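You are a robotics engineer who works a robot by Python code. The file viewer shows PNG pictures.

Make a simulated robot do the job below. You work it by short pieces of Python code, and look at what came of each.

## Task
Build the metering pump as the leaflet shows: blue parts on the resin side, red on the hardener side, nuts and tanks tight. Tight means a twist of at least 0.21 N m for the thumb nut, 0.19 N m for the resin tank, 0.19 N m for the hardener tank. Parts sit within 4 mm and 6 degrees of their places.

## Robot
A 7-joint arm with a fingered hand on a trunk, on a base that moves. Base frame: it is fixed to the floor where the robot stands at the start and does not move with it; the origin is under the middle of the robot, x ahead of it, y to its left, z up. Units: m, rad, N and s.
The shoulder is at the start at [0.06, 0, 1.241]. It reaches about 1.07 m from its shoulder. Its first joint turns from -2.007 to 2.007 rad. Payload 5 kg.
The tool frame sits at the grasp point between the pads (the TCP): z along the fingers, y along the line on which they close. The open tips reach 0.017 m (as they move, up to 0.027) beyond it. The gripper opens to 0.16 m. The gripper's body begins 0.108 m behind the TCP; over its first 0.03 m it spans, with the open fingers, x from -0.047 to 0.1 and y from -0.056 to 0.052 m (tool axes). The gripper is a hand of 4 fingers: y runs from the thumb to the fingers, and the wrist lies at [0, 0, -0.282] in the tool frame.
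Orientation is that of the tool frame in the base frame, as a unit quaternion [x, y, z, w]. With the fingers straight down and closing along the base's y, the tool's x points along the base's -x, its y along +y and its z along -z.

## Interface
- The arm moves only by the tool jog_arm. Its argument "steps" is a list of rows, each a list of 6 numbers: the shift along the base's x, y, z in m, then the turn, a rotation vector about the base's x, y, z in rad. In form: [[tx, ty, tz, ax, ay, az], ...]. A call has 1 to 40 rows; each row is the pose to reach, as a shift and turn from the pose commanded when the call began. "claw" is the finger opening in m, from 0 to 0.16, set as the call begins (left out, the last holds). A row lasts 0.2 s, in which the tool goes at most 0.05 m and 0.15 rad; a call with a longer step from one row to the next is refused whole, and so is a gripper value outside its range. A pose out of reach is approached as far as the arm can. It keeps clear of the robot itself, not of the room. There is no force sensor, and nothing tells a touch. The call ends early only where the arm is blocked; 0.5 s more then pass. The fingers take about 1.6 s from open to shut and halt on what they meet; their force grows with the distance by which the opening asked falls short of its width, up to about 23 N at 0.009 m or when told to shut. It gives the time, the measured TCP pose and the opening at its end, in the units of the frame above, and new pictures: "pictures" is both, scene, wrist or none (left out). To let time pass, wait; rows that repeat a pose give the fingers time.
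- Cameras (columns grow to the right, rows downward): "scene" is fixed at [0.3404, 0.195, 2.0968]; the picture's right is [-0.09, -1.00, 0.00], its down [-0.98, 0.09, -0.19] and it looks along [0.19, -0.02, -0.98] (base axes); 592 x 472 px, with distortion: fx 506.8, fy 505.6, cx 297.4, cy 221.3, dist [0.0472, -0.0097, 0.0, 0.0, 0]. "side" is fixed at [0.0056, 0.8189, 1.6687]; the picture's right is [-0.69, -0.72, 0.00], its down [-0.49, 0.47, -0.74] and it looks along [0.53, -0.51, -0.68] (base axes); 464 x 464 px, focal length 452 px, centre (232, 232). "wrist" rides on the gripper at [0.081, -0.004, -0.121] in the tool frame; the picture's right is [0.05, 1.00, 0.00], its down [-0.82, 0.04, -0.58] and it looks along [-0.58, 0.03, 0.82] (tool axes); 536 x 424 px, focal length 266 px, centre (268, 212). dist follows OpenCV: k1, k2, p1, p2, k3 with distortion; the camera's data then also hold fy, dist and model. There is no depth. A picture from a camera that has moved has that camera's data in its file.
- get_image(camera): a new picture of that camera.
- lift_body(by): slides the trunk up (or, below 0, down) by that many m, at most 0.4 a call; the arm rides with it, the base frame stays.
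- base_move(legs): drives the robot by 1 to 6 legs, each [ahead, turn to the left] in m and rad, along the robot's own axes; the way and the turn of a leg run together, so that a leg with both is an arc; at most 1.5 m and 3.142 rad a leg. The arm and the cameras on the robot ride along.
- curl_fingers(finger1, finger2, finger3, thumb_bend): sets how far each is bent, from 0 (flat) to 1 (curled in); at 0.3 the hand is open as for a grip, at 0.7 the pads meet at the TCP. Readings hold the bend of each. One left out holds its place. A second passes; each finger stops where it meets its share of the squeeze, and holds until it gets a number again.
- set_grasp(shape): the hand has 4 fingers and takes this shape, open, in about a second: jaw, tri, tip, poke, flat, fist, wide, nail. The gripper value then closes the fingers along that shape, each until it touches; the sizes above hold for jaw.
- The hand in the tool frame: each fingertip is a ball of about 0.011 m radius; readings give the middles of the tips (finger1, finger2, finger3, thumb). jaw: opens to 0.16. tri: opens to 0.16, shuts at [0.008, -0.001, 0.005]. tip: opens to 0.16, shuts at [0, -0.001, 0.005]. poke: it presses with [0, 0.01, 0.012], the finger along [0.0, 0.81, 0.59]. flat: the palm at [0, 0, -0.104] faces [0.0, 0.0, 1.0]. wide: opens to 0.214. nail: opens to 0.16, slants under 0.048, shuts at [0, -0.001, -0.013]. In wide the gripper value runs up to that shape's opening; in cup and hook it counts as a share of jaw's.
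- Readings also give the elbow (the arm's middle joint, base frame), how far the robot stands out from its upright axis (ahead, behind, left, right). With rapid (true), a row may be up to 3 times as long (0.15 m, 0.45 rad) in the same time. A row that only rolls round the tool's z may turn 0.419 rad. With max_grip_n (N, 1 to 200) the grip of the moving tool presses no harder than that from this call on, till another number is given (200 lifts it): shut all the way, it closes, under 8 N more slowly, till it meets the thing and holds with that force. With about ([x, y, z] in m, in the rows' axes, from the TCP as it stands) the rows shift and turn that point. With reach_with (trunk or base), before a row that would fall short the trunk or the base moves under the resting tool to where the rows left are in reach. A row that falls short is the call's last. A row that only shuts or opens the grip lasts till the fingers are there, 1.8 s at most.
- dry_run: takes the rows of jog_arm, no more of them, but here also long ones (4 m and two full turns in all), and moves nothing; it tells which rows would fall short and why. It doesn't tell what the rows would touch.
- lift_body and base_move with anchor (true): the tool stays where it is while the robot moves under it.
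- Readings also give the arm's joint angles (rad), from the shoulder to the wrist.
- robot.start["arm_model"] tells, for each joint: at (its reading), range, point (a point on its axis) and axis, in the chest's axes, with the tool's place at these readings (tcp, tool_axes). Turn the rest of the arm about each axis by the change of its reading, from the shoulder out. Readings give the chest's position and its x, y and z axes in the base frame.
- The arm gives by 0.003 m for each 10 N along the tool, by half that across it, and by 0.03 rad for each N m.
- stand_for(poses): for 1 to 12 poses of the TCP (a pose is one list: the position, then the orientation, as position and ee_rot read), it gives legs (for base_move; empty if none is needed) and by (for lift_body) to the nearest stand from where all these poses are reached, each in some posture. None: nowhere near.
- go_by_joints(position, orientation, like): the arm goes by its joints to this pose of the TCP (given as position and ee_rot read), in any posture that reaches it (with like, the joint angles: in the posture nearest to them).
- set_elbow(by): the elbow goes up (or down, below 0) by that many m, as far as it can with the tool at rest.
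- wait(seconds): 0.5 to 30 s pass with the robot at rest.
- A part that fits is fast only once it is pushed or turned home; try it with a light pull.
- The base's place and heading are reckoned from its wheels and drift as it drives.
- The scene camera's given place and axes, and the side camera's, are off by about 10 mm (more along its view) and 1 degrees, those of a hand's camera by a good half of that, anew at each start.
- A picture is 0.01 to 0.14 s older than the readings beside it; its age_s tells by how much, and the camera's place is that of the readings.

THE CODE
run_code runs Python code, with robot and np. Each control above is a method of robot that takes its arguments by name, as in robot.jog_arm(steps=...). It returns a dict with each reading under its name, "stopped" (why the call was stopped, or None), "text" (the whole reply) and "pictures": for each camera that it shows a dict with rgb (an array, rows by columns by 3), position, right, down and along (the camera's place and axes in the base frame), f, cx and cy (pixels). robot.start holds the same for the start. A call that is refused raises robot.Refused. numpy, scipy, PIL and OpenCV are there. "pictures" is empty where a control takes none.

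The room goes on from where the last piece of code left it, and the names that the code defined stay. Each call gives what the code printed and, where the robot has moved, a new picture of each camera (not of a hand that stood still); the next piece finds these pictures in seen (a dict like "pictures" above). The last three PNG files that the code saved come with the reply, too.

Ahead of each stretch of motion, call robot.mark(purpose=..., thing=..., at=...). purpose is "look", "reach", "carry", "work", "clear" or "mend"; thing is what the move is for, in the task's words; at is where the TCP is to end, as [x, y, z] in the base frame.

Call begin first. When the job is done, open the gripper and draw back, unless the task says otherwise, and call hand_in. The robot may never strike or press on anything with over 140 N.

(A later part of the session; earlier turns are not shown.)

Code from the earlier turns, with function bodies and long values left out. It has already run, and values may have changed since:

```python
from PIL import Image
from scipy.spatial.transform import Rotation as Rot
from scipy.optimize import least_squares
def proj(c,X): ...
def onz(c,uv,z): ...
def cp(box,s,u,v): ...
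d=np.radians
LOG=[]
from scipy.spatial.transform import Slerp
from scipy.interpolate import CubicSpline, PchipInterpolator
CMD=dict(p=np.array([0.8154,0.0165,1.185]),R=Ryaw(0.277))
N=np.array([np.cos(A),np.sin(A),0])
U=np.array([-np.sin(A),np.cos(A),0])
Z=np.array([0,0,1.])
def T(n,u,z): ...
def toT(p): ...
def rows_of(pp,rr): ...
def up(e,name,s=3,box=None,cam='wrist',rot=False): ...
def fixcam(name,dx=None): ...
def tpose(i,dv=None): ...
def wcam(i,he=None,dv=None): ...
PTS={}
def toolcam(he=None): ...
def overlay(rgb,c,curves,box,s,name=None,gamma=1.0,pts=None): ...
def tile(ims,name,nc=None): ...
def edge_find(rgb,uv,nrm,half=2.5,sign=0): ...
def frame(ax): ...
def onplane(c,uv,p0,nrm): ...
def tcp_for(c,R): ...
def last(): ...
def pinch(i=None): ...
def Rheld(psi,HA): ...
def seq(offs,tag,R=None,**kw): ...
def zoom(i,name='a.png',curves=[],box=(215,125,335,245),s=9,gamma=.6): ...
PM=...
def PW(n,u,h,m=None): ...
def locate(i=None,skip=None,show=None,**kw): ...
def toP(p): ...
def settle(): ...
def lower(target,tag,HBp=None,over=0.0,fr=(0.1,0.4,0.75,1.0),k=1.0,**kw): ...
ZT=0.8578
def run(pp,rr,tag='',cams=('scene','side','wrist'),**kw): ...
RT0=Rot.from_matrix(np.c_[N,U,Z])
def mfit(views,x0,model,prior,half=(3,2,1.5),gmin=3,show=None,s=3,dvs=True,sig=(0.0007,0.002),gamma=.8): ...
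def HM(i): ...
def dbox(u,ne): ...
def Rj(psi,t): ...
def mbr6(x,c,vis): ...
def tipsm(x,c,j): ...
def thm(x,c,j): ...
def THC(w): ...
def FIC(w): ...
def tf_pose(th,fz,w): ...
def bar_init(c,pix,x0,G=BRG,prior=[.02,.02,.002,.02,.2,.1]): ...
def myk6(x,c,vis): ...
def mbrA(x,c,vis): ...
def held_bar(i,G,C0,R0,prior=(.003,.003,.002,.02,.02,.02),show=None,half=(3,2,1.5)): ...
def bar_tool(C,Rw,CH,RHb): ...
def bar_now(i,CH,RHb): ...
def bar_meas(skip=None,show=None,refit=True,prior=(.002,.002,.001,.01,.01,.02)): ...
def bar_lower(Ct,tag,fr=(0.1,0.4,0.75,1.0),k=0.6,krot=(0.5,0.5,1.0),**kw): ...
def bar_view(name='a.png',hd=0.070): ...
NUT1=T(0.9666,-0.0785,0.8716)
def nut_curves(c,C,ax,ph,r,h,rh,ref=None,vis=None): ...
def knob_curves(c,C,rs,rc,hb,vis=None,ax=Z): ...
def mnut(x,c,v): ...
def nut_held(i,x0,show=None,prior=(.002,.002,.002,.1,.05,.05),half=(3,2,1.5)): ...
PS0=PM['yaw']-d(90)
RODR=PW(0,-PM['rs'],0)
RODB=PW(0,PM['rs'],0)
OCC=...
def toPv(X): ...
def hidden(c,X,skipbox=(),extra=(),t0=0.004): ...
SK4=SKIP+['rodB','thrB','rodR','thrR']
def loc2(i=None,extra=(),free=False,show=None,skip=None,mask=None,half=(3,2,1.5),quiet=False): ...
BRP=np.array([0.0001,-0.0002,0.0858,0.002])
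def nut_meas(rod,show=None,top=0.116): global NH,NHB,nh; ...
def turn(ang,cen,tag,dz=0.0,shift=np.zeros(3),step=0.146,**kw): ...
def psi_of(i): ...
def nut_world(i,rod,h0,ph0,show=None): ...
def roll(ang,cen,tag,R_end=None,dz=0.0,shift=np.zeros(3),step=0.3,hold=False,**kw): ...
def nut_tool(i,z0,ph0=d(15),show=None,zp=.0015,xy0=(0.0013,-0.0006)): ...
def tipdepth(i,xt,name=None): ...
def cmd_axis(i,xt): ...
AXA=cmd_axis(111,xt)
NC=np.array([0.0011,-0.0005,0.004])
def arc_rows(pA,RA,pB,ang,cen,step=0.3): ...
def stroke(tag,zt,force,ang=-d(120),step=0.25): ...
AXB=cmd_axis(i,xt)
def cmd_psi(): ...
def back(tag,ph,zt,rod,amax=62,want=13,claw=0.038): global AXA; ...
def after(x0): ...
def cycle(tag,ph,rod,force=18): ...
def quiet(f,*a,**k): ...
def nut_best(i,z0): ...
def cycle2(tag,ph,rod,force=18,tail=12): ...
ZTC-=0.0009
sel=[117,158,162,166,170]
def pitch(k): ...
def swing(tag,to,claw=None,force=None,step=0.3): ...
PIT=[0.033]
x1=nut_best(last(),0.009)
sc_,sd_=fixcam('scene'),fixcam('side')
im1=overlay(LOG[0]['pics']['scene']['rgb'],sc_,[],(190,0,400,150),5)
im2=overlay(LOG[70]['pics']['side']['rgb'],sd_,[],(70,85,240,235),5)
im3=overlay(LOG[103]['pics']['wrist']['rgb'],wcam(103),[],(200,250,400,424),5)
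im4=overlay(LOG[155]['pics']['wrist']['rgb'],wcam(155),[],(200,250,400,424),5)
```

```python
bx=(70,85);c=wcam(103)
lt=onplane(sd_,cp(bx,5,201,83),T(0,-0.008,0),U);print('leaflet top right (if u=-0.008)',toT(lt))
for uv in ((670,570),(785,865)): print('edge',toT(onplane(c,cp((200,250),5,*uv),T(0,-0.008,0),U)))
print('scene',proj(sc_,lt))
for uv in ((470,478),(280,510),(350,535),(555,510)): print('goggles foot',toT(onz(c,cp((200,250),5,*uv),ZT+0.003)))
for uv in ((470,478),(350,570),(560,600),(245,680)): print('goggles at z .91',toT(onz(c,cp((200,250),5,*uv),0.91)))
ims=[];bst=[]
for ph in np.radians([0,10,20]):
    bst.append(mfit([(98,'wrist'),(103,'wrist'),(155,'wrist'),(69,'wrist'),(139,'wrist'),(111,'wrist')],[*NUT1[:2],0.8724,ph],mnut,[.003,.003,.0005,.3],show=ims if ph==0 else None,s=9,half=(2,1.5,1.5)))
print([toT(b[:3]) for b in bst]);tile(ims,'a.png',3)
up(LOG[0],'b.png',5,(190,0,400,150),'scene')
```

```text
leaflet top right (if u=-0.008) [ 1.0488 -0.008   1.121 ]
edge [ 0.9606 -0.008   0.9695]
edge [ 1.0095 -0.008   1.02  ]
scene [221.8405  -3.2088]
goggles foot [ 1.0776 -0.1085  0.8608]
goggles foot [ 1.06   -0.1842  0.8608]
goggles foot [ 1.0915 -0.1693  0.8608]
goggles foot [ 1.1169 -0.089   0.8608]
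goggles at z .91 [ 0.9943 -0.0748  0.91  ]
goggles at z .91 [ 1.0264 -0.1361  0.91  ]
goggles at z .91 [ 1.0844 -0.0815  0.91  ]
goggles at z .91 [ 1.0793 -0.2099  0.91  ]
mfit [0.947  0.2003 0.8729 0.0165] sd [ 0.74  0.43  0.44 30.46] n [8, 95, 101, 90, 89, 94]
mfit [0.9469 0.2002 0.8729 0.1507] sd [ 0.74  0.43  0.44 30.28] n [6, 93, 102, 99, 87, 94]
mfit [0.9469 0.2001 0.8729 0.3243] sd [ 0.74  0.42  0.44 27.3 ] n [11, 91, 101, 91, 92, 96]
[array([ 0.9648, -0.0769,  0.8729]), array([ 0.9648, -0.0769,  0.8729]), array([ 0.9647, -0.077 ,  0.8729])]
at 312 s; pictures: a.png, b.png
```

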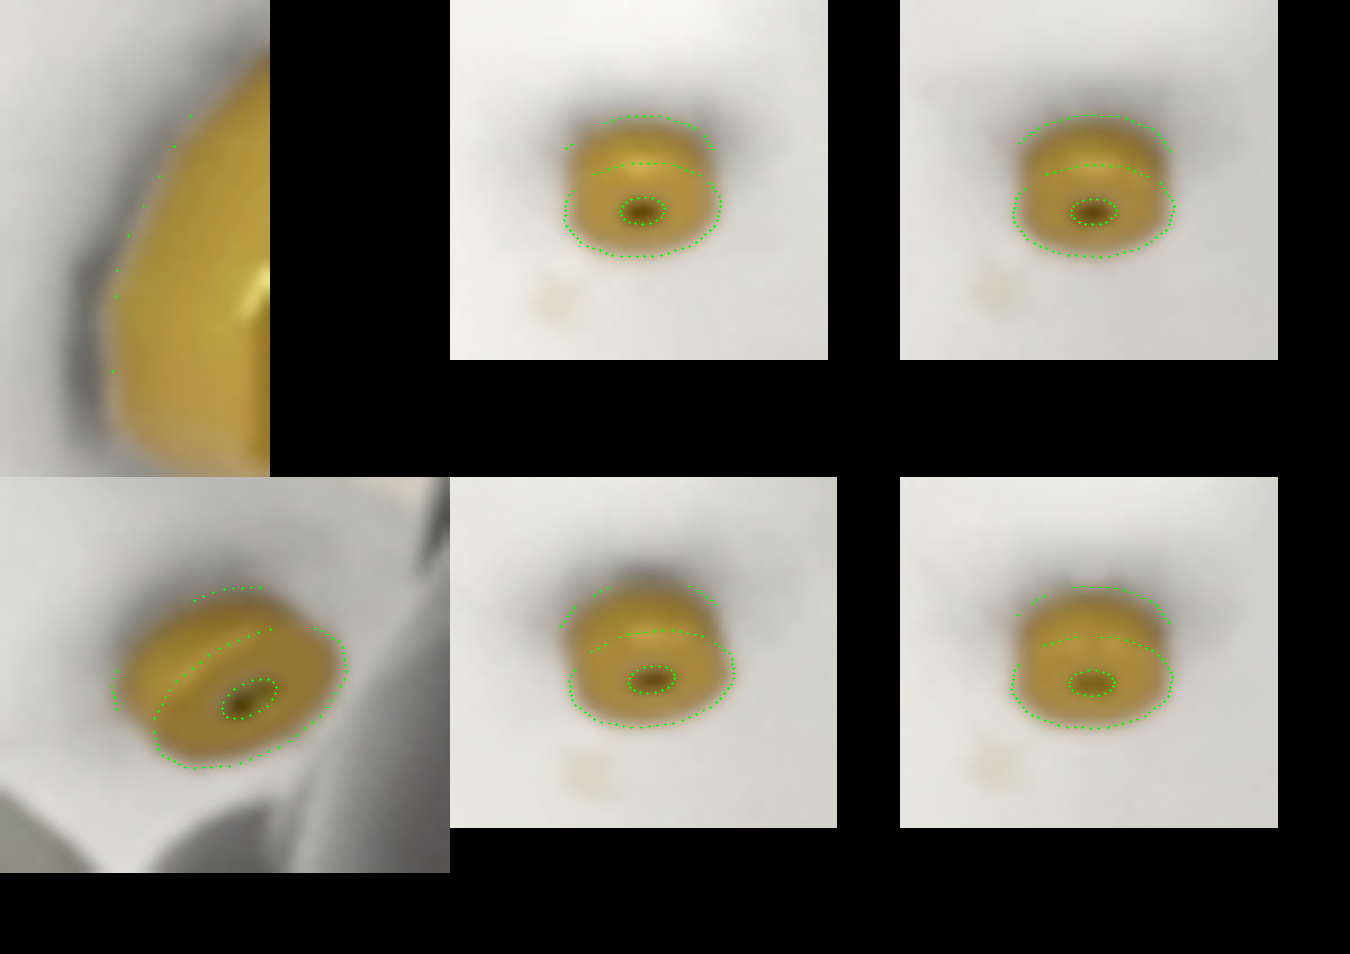

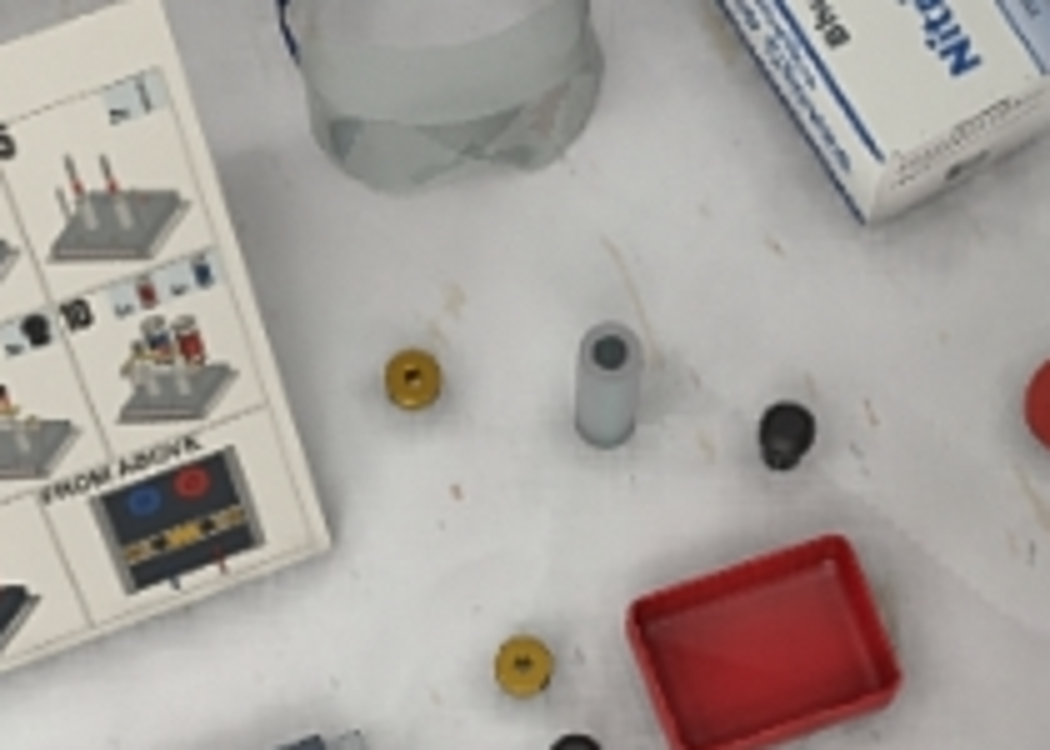

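```python
def hand_spheres(w=0.04,idle=True):
    S=[((0,0,z),0.058) for z in (-0.135,-0.17,-0.21,-0.25,-0.29)]+[((0.078,-0.004,-0.128),0.028),((0.055,0,-0.135),0.03)]
    yt=-0.0125-w/2;yf=0.01+w/2
    S+=[((0,yt,0.007),0.016),((0,yt-0.009,-0.016),0.016),((0,(yt-0.009-0.062)/2,-0.033),0.017),((0,-0.062-0.06*w,-0.052),0.021),((0,-0.05,-0.082),0.021)]
    S+=[((0,yf,0.008),0.014),((0,yf+0.014,-0.012),0.014),((0,0.058+0.06*w,-0.05),0.016)]
    for x_ in (0.03,-0.03):
        S+=[((x_,0.125,-0.015),0.014),((x_,0.095,0.006),0.015),((x_,0.105,-0.033),0.015),((x_,0.08,-0.058),0.017),((x_,0.058,-0.088),0.017)] if idle else [((x_,yf,0.008),0.014),((x_,yf+0.014,-0.012),0.014),((x_,0.058+0.06*w,-0.05),0.016)]
    return np.array([s[0] for s in S]),np.array([s[1] for s in S])
def d_cyl(Q,c,r,z1): 
    a=np.maximum(np.linalg.norm(Q[:,:2]-c[:2],axis=1)-r,0);b=np.maximum(Q[:,2]-z1,0);return np.hypot(a,b)
def d_boxT(Q,lo,hi):
    q=RT0.inv().apply(Q);return np.linalg.norm(np.maximum(np.maximum(np.array(lo)-q,q-np.array(hi)),0),axis=1)
def d_leaf(Q):
    q=RT0.inv().apply(Q)-[0.8985,0,0.861];e1=np.array([0.5,0,0.866]);s=np.clip(q@e1,0,0.302);u=np.clip(q[:,1],-0.010,0.42)
    return np.linalg.norm(q-s[:,None]*e1-u[:,None]*np.array([0,1,0]),axis=1)
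OBST=dict(leaflet=d_leaf,goggles=lambda Q:d_boxT(Q,(1.055,-0.24,0.8),(1.2,-0.065,0.915)),gloves=lambda Q:d_boxT(Q,(0.96,-0.5,0.8),(1.2,-0.31,0.92)),tray=lambda Q:d_boxT(Q,(0.712,-0.255,0.8),(0.808,-0.123,0.884)),
 block=lambda Q:d_boxT(Q,(0.598,0.034,0.8),(0.796,0.245,0.897)),bridge=lambda Q:d_boxT(Q,(0.648,0.034,0.8),(0.691,0.245,0.983)),
 pisR=lambda Q:d_cyl(Q,PW(0,-0.042,0),0.005,1.05),pisB=lambda Q:d_cyl(Q,PW(0,0.042,0),0.005,1.05),nutR=lambda Q:d_cyl(Q,RODR,0.015,0.999),
 tankR=lambda Q:d_cyl(Q,PTS['tankR'],0.025,0.98),tankB=lambda Q:d_cyl(Q,PTS['tankB'],0.025,0.98),kn1=lambda Q:d_cyl(Q,PTS['kn1'],0.015,0.892),kn2=lambda Q:d_cyl(Q,PTS['kn2'],0.015,0.892))
def clear(pp,rr,w=0.04,idle=True,extra=(),skip=(),lim=0.03):
    S,r=hand_spheres(w,idle)
    if len(extra): S=np.vstack([S,[e[0] for e in extra]]);r=np.r_[r,[e[1] for e in extra]]
    out={}
    for j in range(len(pp)):
        Q=pp[j]+rr[j].apply(S)
        for k,f in OBST.items():
            if k in skip: continue
            dd=f(Q)-r;m=dd.argmin()
            if dd[m]<out.get(k,(lim,))[0]: out[k]=(dd[m],j,S[m].round(3).tolist())
    for k,v in out.items(): print('  clearance %s %.0f mm at row %d/%d'%(k,1000*v[0],v[1],len(pp)),v[2])
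def plan2(wps,v=0.04,w=0.28):
    ps=[CMD['p']]+[np.array(p,float) for p,R in wps];Rs=[CMD['R']]
    for p,R in wps: Rs.append(R if R is not None else Rs[-1])
    ps=np.array(ps);seg=[max(np.linalg.norm(ps[i+1]-ps[i])/v,(Rs[i+1]*Rs[i].inv()).magnitude()/w,1e-3) for i in range(len(wps))];t=np.r_[0,np.cumsum(seg)]
    n=int(np.ceil(t[-1]))+2;vel=np.ones(n);vel[0]=0.55;vel[-1]=0.2;vel[-2]=0.5;vel[-3]=0.85;s=np.clip(np.cumsum(vel)/vel.sum()*t[-1],0,t[-1])
    return PchipInterpolator(t,ps)(s),Slerp(t,Rot.concatenate(Rs))(s)
NUT1=T(0.9655,-0.0775,0.8726);p0=CMD['p'].copy();R=Rj(d(-225),d(-1));tgt=tcp_for(NUT1+Z*0.03,R)
wps=[(p0+Z*0.025,Rj(d(-18),d(-1))),(T(0.70,0.02,1.065),Rj(d(-70),d(-1))),(T(0.80,-0.06,1.04),Rj(d(-150),d(-1))),(T(0.91,-0.10,0.965),R),(tgt+Z*0.012-U*0.004,R),(tgt,R)]
pp,rr=plan2(wps);clear(pp,rr);rows=rows_of(pp,rr);print(np.array(rows)[:,3:].round(2)[[0,8,-6,-1]])
print(robot.dry_run(steps=rows)['text'])
```

```text
clearance bridge 23 mm at row 0/18 [0.0, -0.032, 0.007]
  clearance pisR 8 mm at row 0/18 [0.0, 0.03, 0.008]
  clearance pisB 25 mm at row 0/18 [0.03, 0.095, 0.006]
  clearance nutR 11 mm at row 0/18 [0.0, -0.032, 0.007]
  clearance leaflet 16 mm at row 17/18 [0.0, 0.0, -0.135]
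[[-0.    0.   -0.08]
 [-0.    0.   -2.24]
 [-0.   -0.    2.95]
 [-0.   -0.    2.58]]
would fall short: row 13, 14, 15, 16, 17, 18 (row 13: joint 7 at its end (1 is at the shoulder); short by 0.004 m and 0.716 rad; another posture of the arm reaches the last pose; with reach_with the robot looks for a place from which the rows are in reach)
fingertips at the last pose, as now bent (base frame): [[0.9, 0.109, 0.907], [0.933, 0.184, 0.904], [0.859, 0.153, 0.907], [0.965, 0.216, 0.905]]
at 312 s; pictures: scene, wrist, side
```

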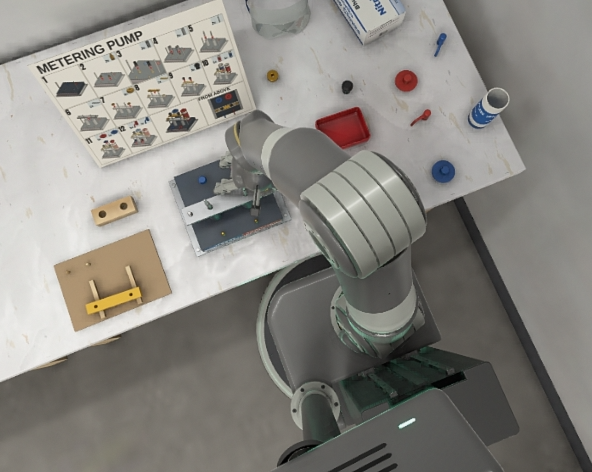

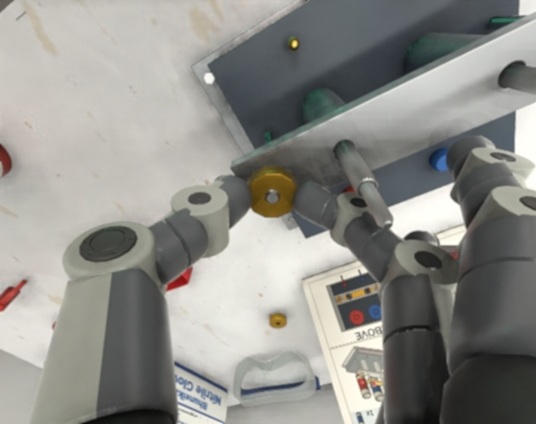

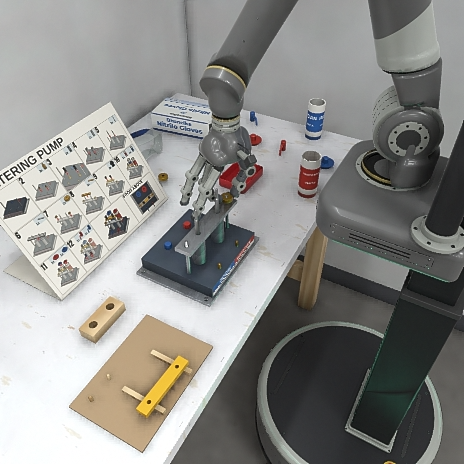

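```python
def rows_of(pp,rr):
    out=[];prev=np.zeros(3)
    for i in range(len(pp)):
        v=(rr[i]*CMD['R'].inv()).as_rotvec();a=np.linalg.norm(v)
        if a>1e-6:
            v2=v*(a-2*np.pi)/a
            if np.linalg.norm(v2-prev)<np.linalg.norm(v-prev): v=v2
        prev=v;out.append(list(map(float,np.r_[pp[i]-CMD['p'],v])))
    return out
def addhold(pp,rr): return np.vstack([CMD['p'],pp]),Rot.concatenate([CMD['R']]+[rr[j] for j in range(len(pp))])
pp,rr=addhold(pp,rr)
t=robot.dry_run(steps=rows_of(pp,rr))['text'];print(t)
if t.startswith('every row'):
    robot.mark(purpose='reach',thing='second thumb nut',at=list(tcp_for(NUT1,R)))
    e=run(pp,rr,'nut1 hover',claw=0.041,rapid=True)
    ims=[];i=last()
    xs=[quiet(mfit,[(i,'wrist')],[*NUT1,ph],mnut,[.003,.003,.0005,.3],dvs=False,half=(5,3,2,1.5),show=ims,s=8) for ph in np.radians([5,15,25])]
    print([(toT(y[:3]).round(4),np.degrees(y[3]).round(1)) for y in xs],toT(pinch()));tile(ims,'a.png')
```

```text
every row is in reach
fingertips at the last pose, as now bent (base frame): [[0.9, 0.109, 0.907], [0.933, 0.184, 0.904], [0.859, 0.153, 0.907], [0.965, 0.216, 0.905]]
# 178 nut1 hover pos [0.9457 0.2006 0.9074] w 0.0405 stopped None
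   dev mm [-1.9  0.8 -2.4] rot [-0.002   0.0001 -0.0049] q [-0.365, 1.044, -0.641, 1.428, 0.405, 1.073, 1.876] t 317.5
[(array([ 0.9656, -0.0787,  0.8725]), np.float64(3.9)), (array([ 0.9655, -0.0785,  0.8722]), np.float64(13.6)), (array([ 0.9656, -0.0787,  0.8723]), np.float64(25.9))] [ 0.9648 -0.0761  0.9012]
at 317 s; pictures: scene, wrist, side, a.png
```

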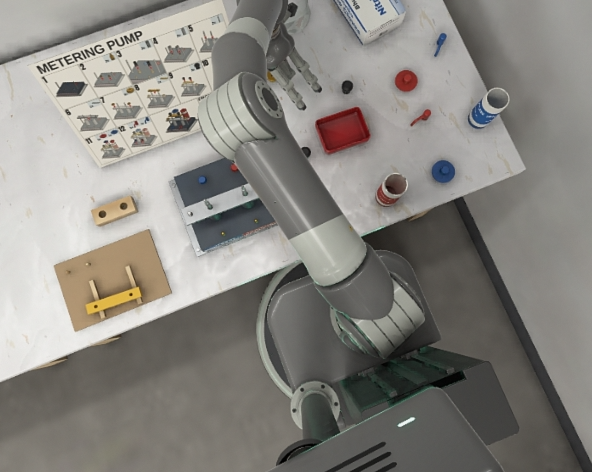

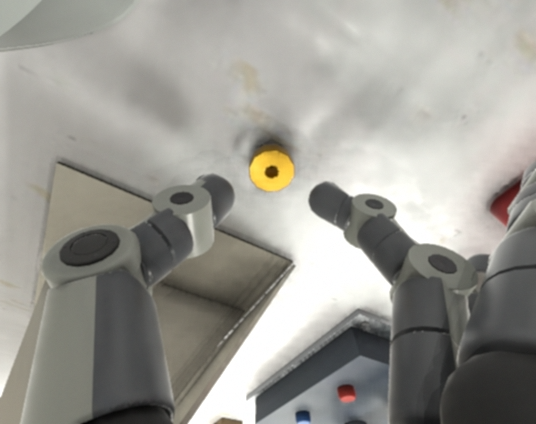

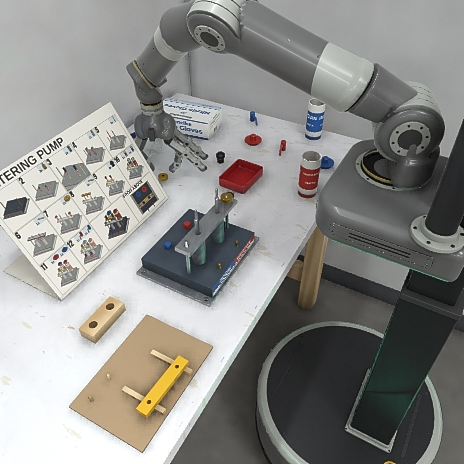

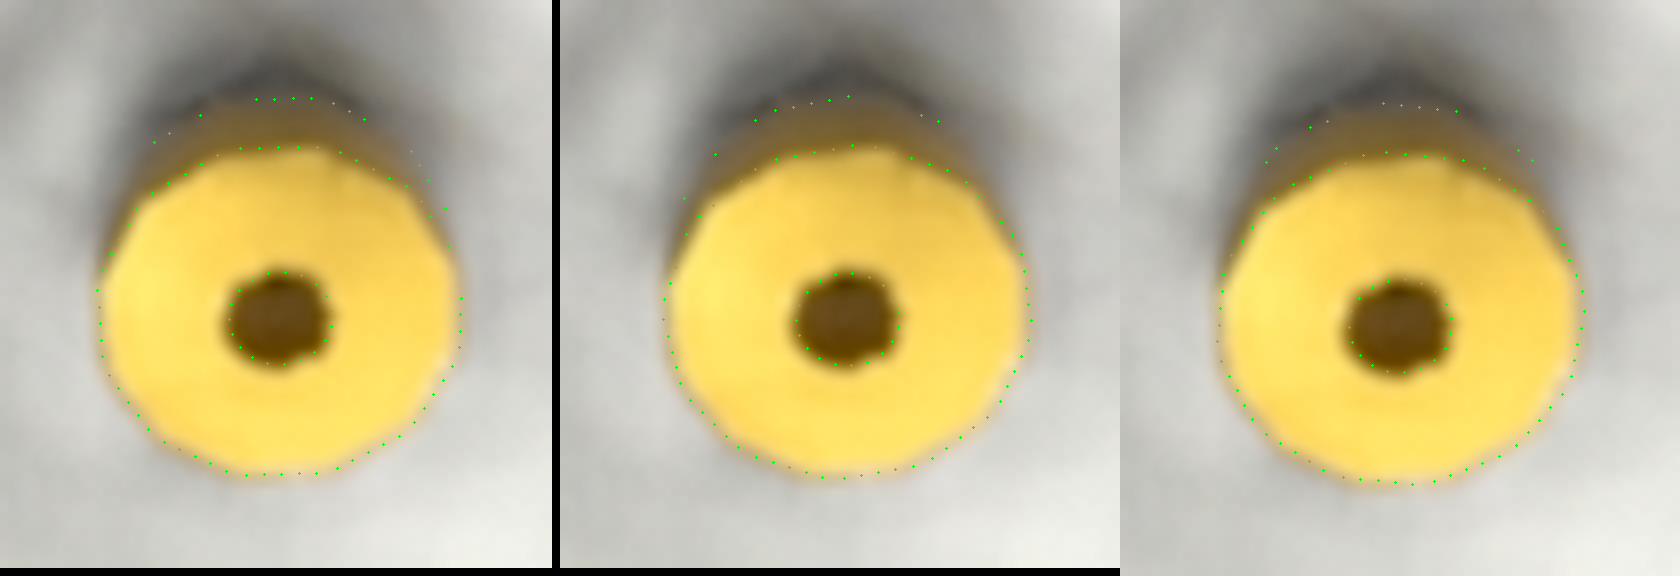

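```python
def phase12(i,C,ax,cam=None,ref=(1.,0,0)):
    """phase of the corners from the 12th harmonic of the top outline"""
    c=toolcam() if cam is None else cam;ax=frame(ax);ref=np.array(ref);a=frame(ref-ax*(ref@ax));b=np.cross(ax,a);t=np.radians(np.arange(0,360,2.0))
    e_=np.outer(np.cos(t),a)+np.outer(np.sin(t),b);uv=proj(c,C+0.0146*e_);du=(proj(c,C+0.0156*e_)-uv);sc=np.linalg.norm(du,axis=1);nr=du/sc[:,None]
    ep,g=edge_find(LOG[i]['pics']['wrist']['rgb'],uv,nr,2.5);r=((ep-uv)*nr).sum(1)/sc;ok=(g>6)&~HM(i)[uv[:,1].astype(int),uv[:,0].astype(int)]
    B_=np.c_[np.cos(12*t),np.sin(12*t),np.ones_like(t),*[f(k*t) for k in (1,2,3) for f in (np.cos,np.sin)]][ok]
    so=least_squares(lambda x:np.r_[(B_@x-r[ok])/0.12,x[3:]/0.5],np.zeros(B_.shape[1]),loss='soft_l1');x=so.x
    return np.degrees(np.arctan2(x[1],x[0])/12)%30,np.hypot(x[0],x[1])
for k in (101,111,114,129,130,157,158,169,170):
    y=quiet(nut_tool,k,0.006);print(k,np.round(phase12(k,y[:3],[y[4],y[5],-1]),2))
xn=np.mean(xs,0);p,Rm=tpose(178);print('now',phase12(178,Rm.inv().apply(xn[:3]-p),Rm.inv().apply(Z)))
tg=np.r_[xn[:2],0.8724]-CMD['R'].apply([0.0012,-0.0007,0.0072])
dl=tg-p+settle()
e=seq([dl*[1,1,f] for f in (0.2,0.55,0.85,1.0)],'nut1 down')
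y=nut_tool(last(),0.0072,d(15));print('nut in tool',y[:3],phase12(last(),y[:3],[y[4],y[5],-1]),e['r']['fingertips'])
zoom(last(),'a.png',[],box=(200,135,340,235),s=8,gamma=.9);
```

```text
101 [15.47  0.15]
111 [20.26  0.21]
114 [28.41  0.17]
129 [26.09  0.21]
130 [25.81  0.17]
157 [25.15  0.2 ]
158 [26.53  0.15]
169 [10.89  0.18]
170 [11.49  0.18]
now (np.float64(20.344719534280024), np.float64(0.1514688681154696))
# 179 nut1 down pos [0.9469 0.1996 0.881 ] w 0.0405 stopped None
   dev mm [-0.8  1.   0.4] rot [-0.0028 -0.0018 -0.0005] q [-0.349, 1.091, -0.62, 1.419, 0.443, 1.028, 1.874] t 318.5
mfit [ 0.0002 -0.0006  0.0086  0.3411  0.0211  0.0165] sd [ 0.33  0.08  0.53 31.23  4.81  4.88] n [90]
nut in tool [ 0.0002 -0.0006  0.0086] (np.float64(20.572575070447595), np.float64(0.13705000649116936)) [[0.0302, 0.1238, -0.0142], [-0.0003, 0.0312, 0.007], [-0.0301, 0.1249, -0.0156], [0.0009, -0.033, 0.0041]]
at 319 s; pictures: scene, wrist, side, a.png
```

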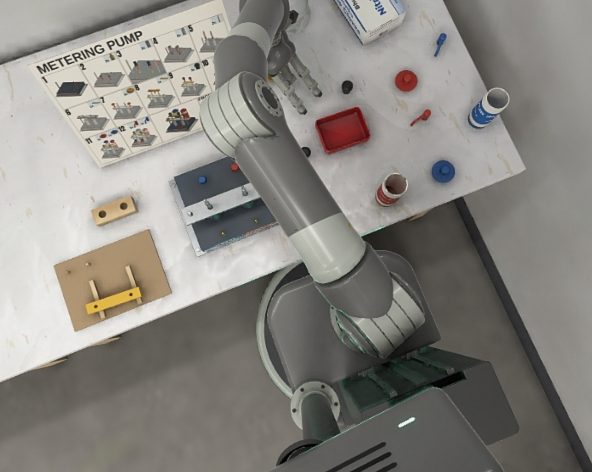

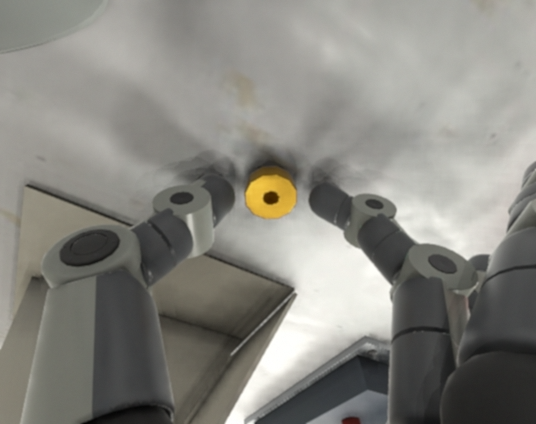

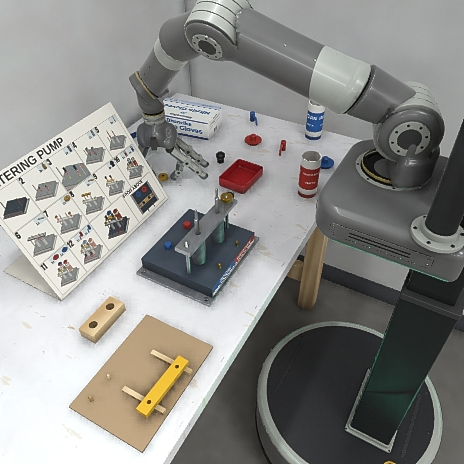

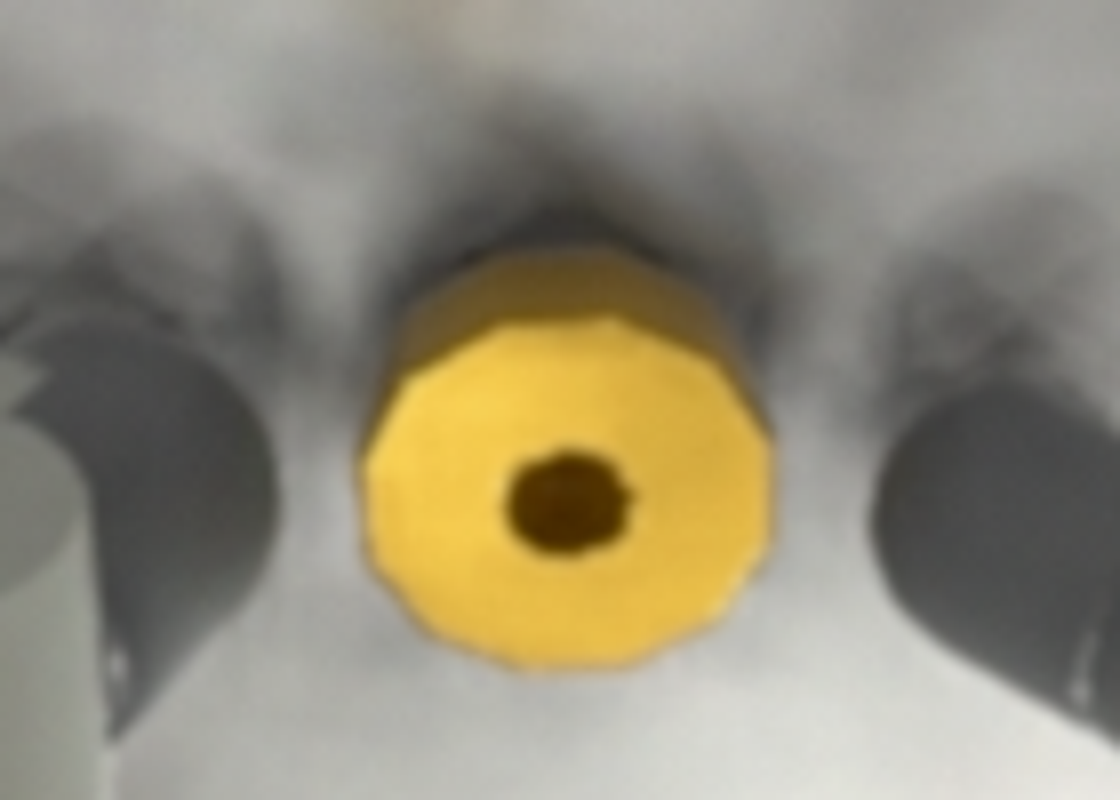

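```python
o=CMD['R'].apply([-0.0008,0.0001,0])*[1,1,0]-Z*0.0018
Rn=Rot.from_euler('z',d(4.5))*CMD['R']
e=seq([o,o,o],'nut1 sink',R=Rn,claw=0.035)
e=seq([Z*0],'nut1 grip',claw=0.0,max_grip_n=7)
nh0=nut_tool(last(),0.0072,d(15));print(phase12(last(),nh0[:3],[nh0[4],nh0[5],-1]),e['r']['fingertips'])
a0=tpose(last())[1].inv().apply(Z);nb=nut_held(last(),nh0,prior=(.002,.002,.0002,.1,.03,.03))
if 0.020<e['r']['width']<0.03:
    robot.mark(purpose='carry',thing='second thumb nut to the left tie rod',at=list(PW(0,0.0882,0.115)))
    e=seq([Z*0.001,Z*0.006,Z*0.014-U*0.002,Z*0.025-U*0.006],'nut1 lift',max_grip_n=10)
    nh=nut_held(last(),nb,prior=(.002,.002,.001,.1,.03,.03))
tile([zoom(last()-1,None,[],box=(225,150,315,230),s=9,gamma=.9),zoom(last(),None,[],box=(225,150,315,230),s=9,gamma=.9)],'a.png',2)
```

```text
# 180 nut1 sink pos [0.9458 0.1991 0.8794] w 0.0344 stopped None
   dev mm [-1.2 -0.   0.6] rot [ 0.0046 -0.006   0.0027] q [-0.339, 1.08, -0.597, 1.426, 0.433, 1.007, 1.806] t 319.4
# 181 nut1 grip pos [0.9465 0.2014 0.8788] w 0.0257 stopped None
   dev mm [-0.5  2.3 -0. ] rot [ 0.0046 -0.006   0.0027] q [-0.339, 1.08, -0.597, 1.426, 0.433, 1.005, 1.806] t 320.7
mfit [ 0.0014 -0.0009  0.0069  0.3068  0.0188  0.0097] sd [ 0.37  0.12  0.64 36.96  4.82  4.95] n [70]
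(np.float64(16.995065640505487), np.float64(0.18197865571083158)) [[0.0299, 0.1141, -0.0067], [-0.0002, 0.0208, 0.0065], [-0.0295, 0.1128, -0.005], [0.0004, -0.026, 0.0043]]
mfit [ 0.0015 -0.0014  0.0069  0.2657 -0.0397  0.0072] sd [ 0.11  0.1   0.19 23.27  8.28 14.3 ] n [79]
# 182 nut1 lift pos [0.9492 0.1924 0.9018] w 0.0252 stopped None
   dev mm [ 0.5 -1.  -2. ] rot [-0.0004 -0.002   0.0001] q [-0.339, 1.047, -0.616, 1.428, 0.398, 1.049, 1.798] t 322.0
mfit [ 0.0022 -0.0013  0.0052  0.2762 -0.0178 -0.0002] sd [ 0.26  0.1   0.47 24.18  9.45 15.08] n [69]
at 322 s; pictures: scene, wrist, side, a.png
```

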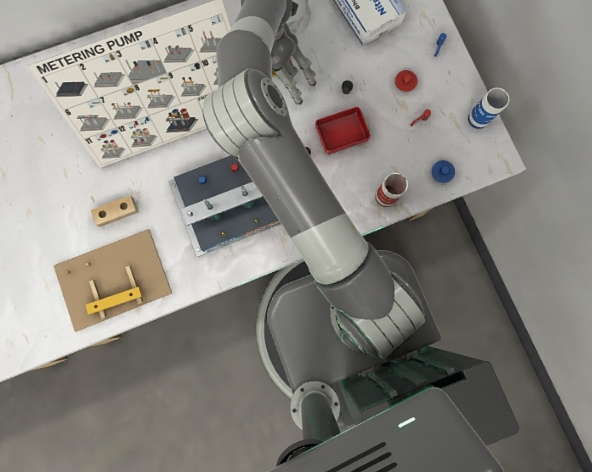

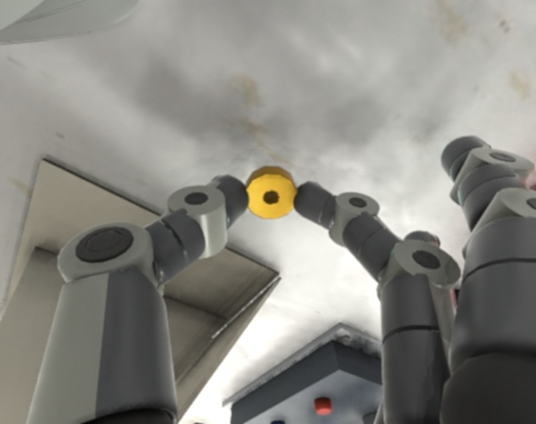

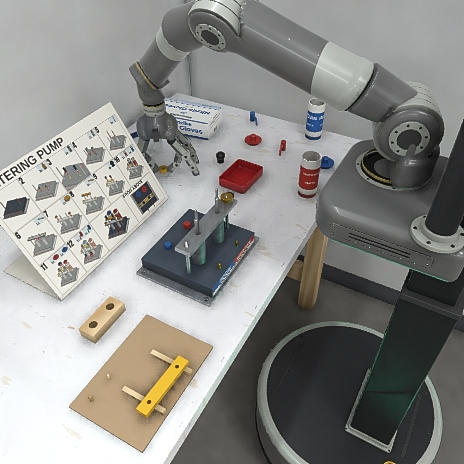

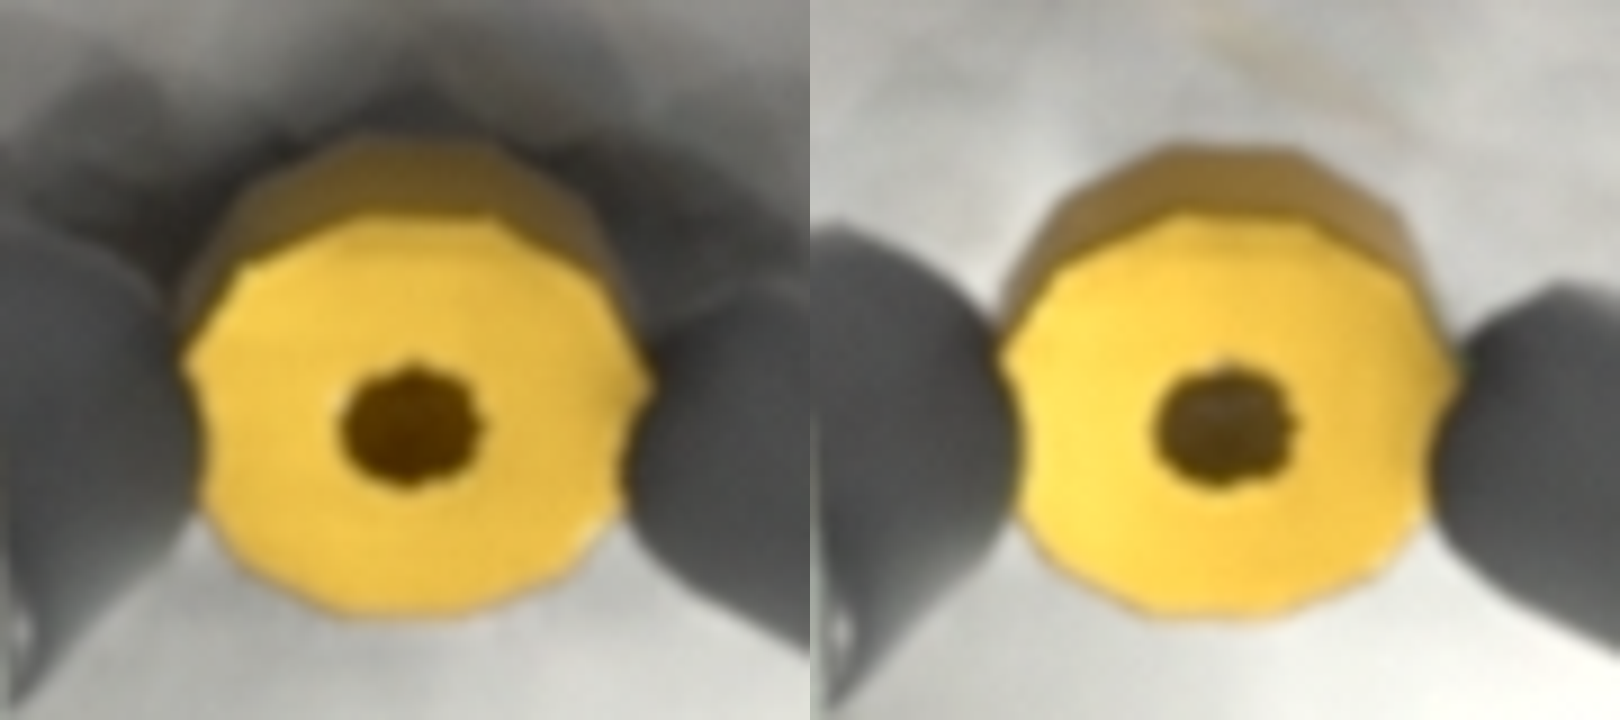

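```python
NH=np.array([0.0013,-0.001,0.007]);NA=frame([0.015,0.012,-1]);NHB=NH-NA*0.0145
R=Rheld(PS0+d(57),NA);tgt=RODB+Z*0.1218-R.apply(NH);p0=CMD['p'].copy();ps=cmd_psi()
wps=[(T(0.915,-0.105,0.955),None),(T(0.80,-0.05,1.045),Rj(d(-155),d(-1))),(T(0.745,0.09,1.075),Rj(d(-85),d(-1))),(T(0.70,0.215,1.065),Rj(d(-30),d(-1))),(tgt+Z*0.012+N*0.004+U*0.003,R),(tgt,R)]
pp,rr=plan2(wps);clear(pp,rr,0.028,extra=[((0,0,0.016),0.016)])
e=run(pp,rr,'nut over B',rapid=True)
nh=nut_held(last(),[*NH,0.28,0.02,0.01],prior=(.002,.002,.0002,.1,.03,.03))
BRP=quiet(loc2,177,extra=[((0,-0.088),0.017,0.086,0.102)],free=True);print(BRP)
OCC['cyl'].append(((0,-0.0882),0.016,0.086,0.102))
sh=[];b_=loc2(free=True,extra=[((0,0.088),0.017,0.106,0.123)],show=sh)
ims=[];nut_meas(RODB,ims,0.121);tile(ims+sh,'a.png')
```

```text
clearance pisR 27 mm at row 11/18 [0.0, -0.027, 0.007]
  clearance pisB 1 mm at row 14/18 [0.0, -0.027, 0.007]
  clearance bridge 11 mm at row 17/18 [0.0, 0.0, 0.016]
# 183 nut over B pos [0.5764 0.4088 1.0275] w 0.0252 stopped None
   dev mm [-1.5  0.1  2. ] rot [-0.0024 -0.0029 -0.0006] q [-0.607, 0.319, 0.07, 2.166, -0.206, 0.756, -0.527] t 326.1
mfit [ 0.0017 -0.001   0.0069  0.2619  0.0179  0.0109] sd [ 0.13  0.1   0.19 28.13 11.88 15.59] n [74]
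[-0.0011  0.0001  0.0865 -0.0039]
loc2 183 dv [ 0.3 -0.4 -0.5 -0.8  0.5 -0.3] bridge [-0.8  1.2 86.6 -6.3] n 116 61
loc2 183 dv [ 0.1 -0.6 -0.7 -0.6 -0.9 -0. ] bridge [-1.   0.2 86.6 -5. ] n 115 62
mfit [ 0.0018 -0.001   0.0068  0.2579  0.0166  0.0113] sd [ 0.13  0.1   0.19 27.43 10.79 13.33] n [74]
nut top [ -1.5   0.3 122.8] hub [ -1.4   0.2 108.3] dev [-1.1 -0.2  0.8] w 0.0252
at 326 s; pictures: scene, wrist, side
```

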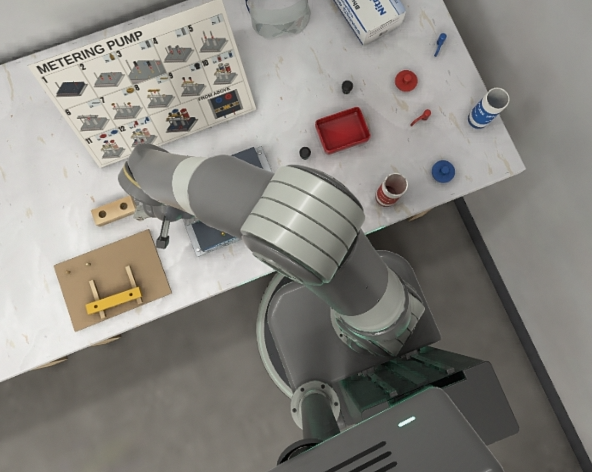

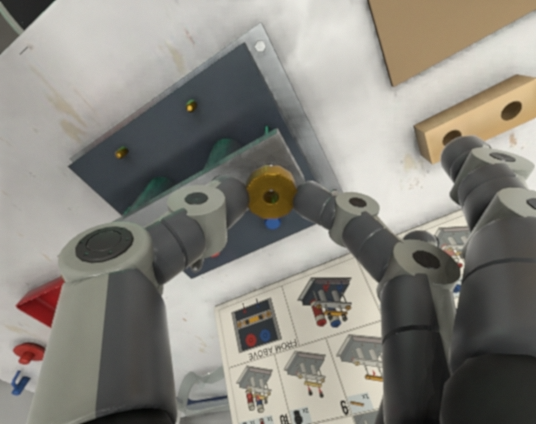

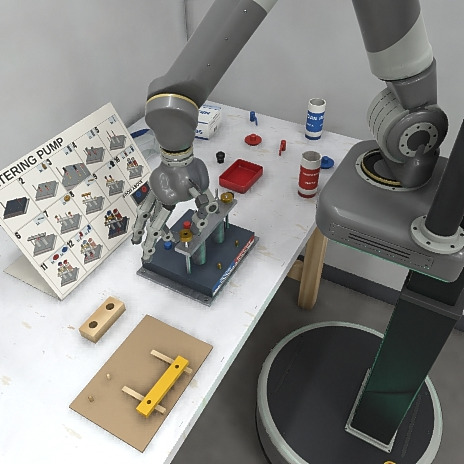

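```python
e=lower(RODB+Z*0.102,'nutB near',HBp=NHB,fr=(0.15,0.55,1.0),k=0.5)
ims=[];nut_meas(RODB,ims,0.117);tile(ims,'a.png')
```

```text
# 184 nutB near pos [0.5774 0.4076 1.0199] w 0.0252 stopped None
   dev mm [-1.8 -1.1  0.2] rot [-0.0024 -0.0029 -0.0006] q [-0.604, 0.332, 0.07, 2.169, -0.202, 0.737, -0.525] t 327.1
loc2 184 dv [ 0.5  0.1 -1.1 -1.3 -0.9 -0.7] bridge [-1.   0.1 86.6 -4.9] n 121 56
mfit [ 0.0018 -0.001   0.0067  0.2661  0.0135  0.0105] sd [ 0.13  0.1   0.19 30.07 11.34 13.66] n [70]
nut top [ -0.6  -1.1 116.3] hub [ -0.6  -1.2 101.8] dev [-1.1 -1.4 -0. ] w 0.0252
at 327 s; pictures: scene, wrist, side, a.png
```

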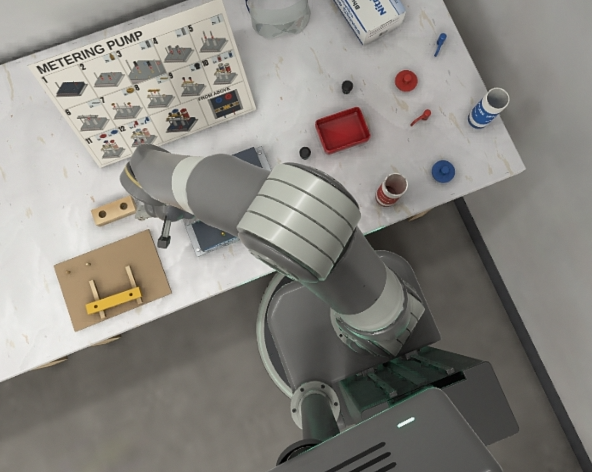

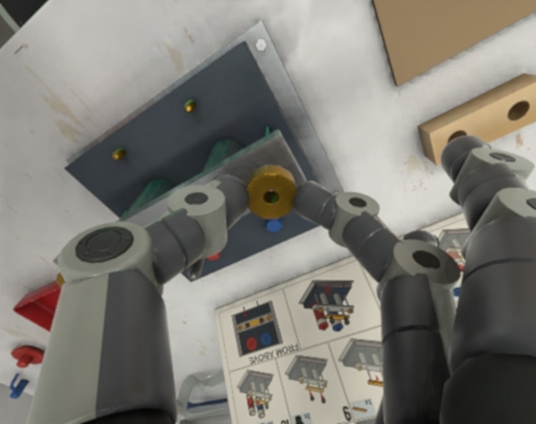

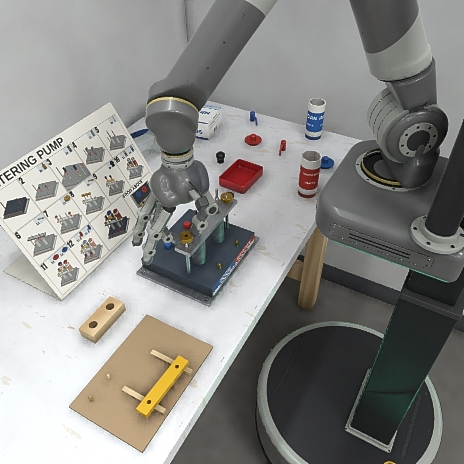

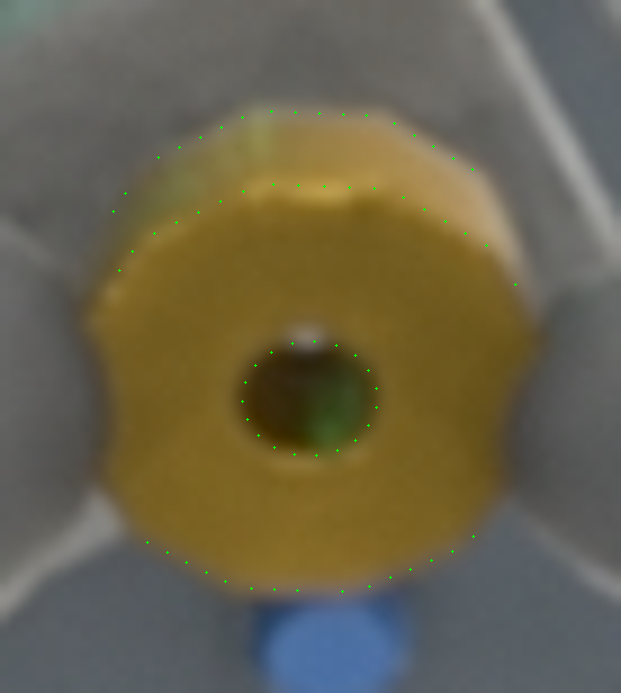

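```python
o=0.0006*N+0.0013*U
e=seq([o+Z*0.0003,o,o-Z*0.002,o-Z*0.004,o-Z*0.006],'nutB on')
ims=[];nut_meas(RODB,ims,0.111);tile(ims,'a.png')
```

```text
# 185 nutB on pos [0.5796 0.4084 1.0131] w 0.0252 stopped None
   dev mm [ 0.2 -1.7 -0.6] rot [-0.0044 -0.0026 -0.0006] q [-0.604, 0.353, 0.07, 2.166, -0.199, 0.719, -0.52] t 328.5
loc2 185 dv [ 0.2  0.3 -0.9 -0.9 -1.   0.2] bridge [-0.9  0.1 86.6 -5.2] n 115 39
mfit [ 0.002  -0.0012  0.0066  0.277  -0.0155  0.0207] sd [ 0.14  0.11  0.19 32.27 11.28 14.92] n [62]
nut top [  1.3  -0.6 108.7] hub [ 1.3 -0.6 94.2] dev [ 0.6 -1.6 -1.7] w 0.0252
at 329 s; pictures: scene, wrist, side, a.png
```

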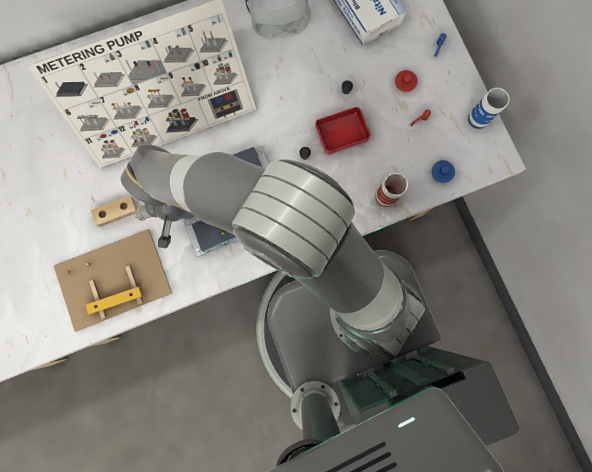

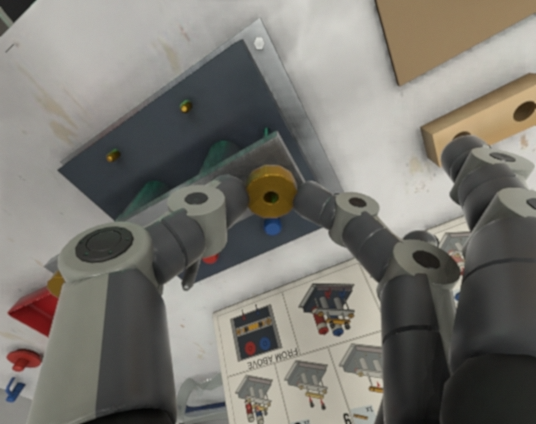

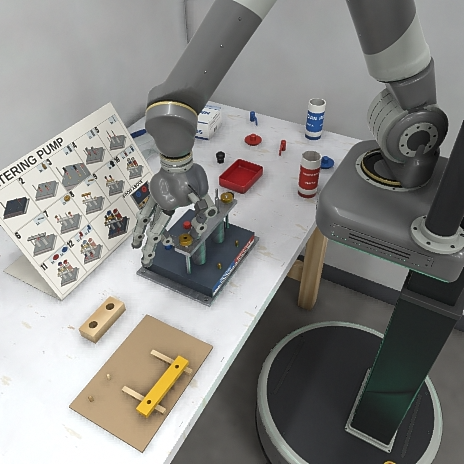

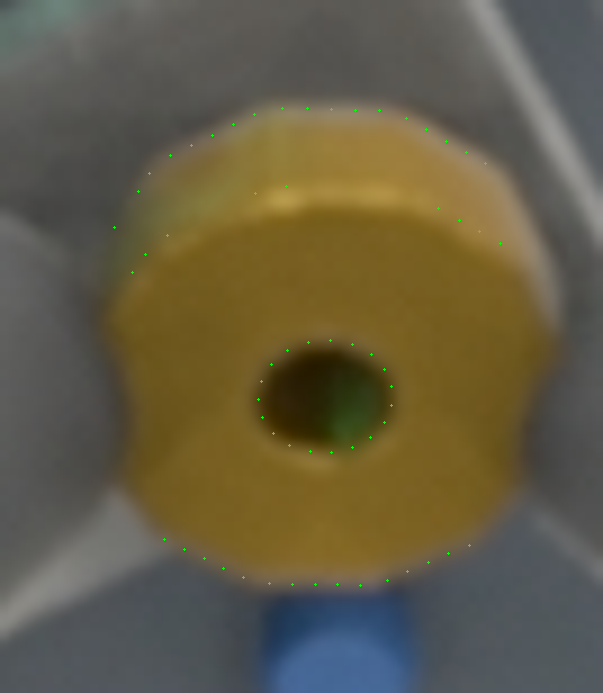

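```python
o=-0.001*N+0.0005*U
e=seq([o-Z*0.001,o-Z*0.0035,o-Z*0.0063],'nutB on2')
ims=[];nut_meas(RODB,ims,0.105);tile(ims,'a.png')
```

```text
# 186 nutB on2 pos [0.578  0.4085 1.0083] w 0.0251 stopped None
   dev mm [-0.3 -1.8  0.9] rot [-0.0024 -0.0029 -0.0006] q [-0.606, 0.36, 0.07, 2.169, -0.197, 0.703, -0.511] t 329.6
loc2 186 dv [ 0.6 -0.2 -0.6 -1.1 -0.7 -0.5] bridge [-1.   0.1 86.6 -5.1] n 122 33
mfit [ 0.0018 -0.0014  0.0065  0.2545  0.0057  0.0129] sd [ 0.13  0.1   0.19 28.78 11.74 14.57] n [68]
nut top [  0.1  -0.6 104.7] hub [ 0.2 -0.7 90.2] dev [ 0.5 -1.9  0.5] w 0.0251
at 330 s; pictures: scene, wrist, side, a.png
```

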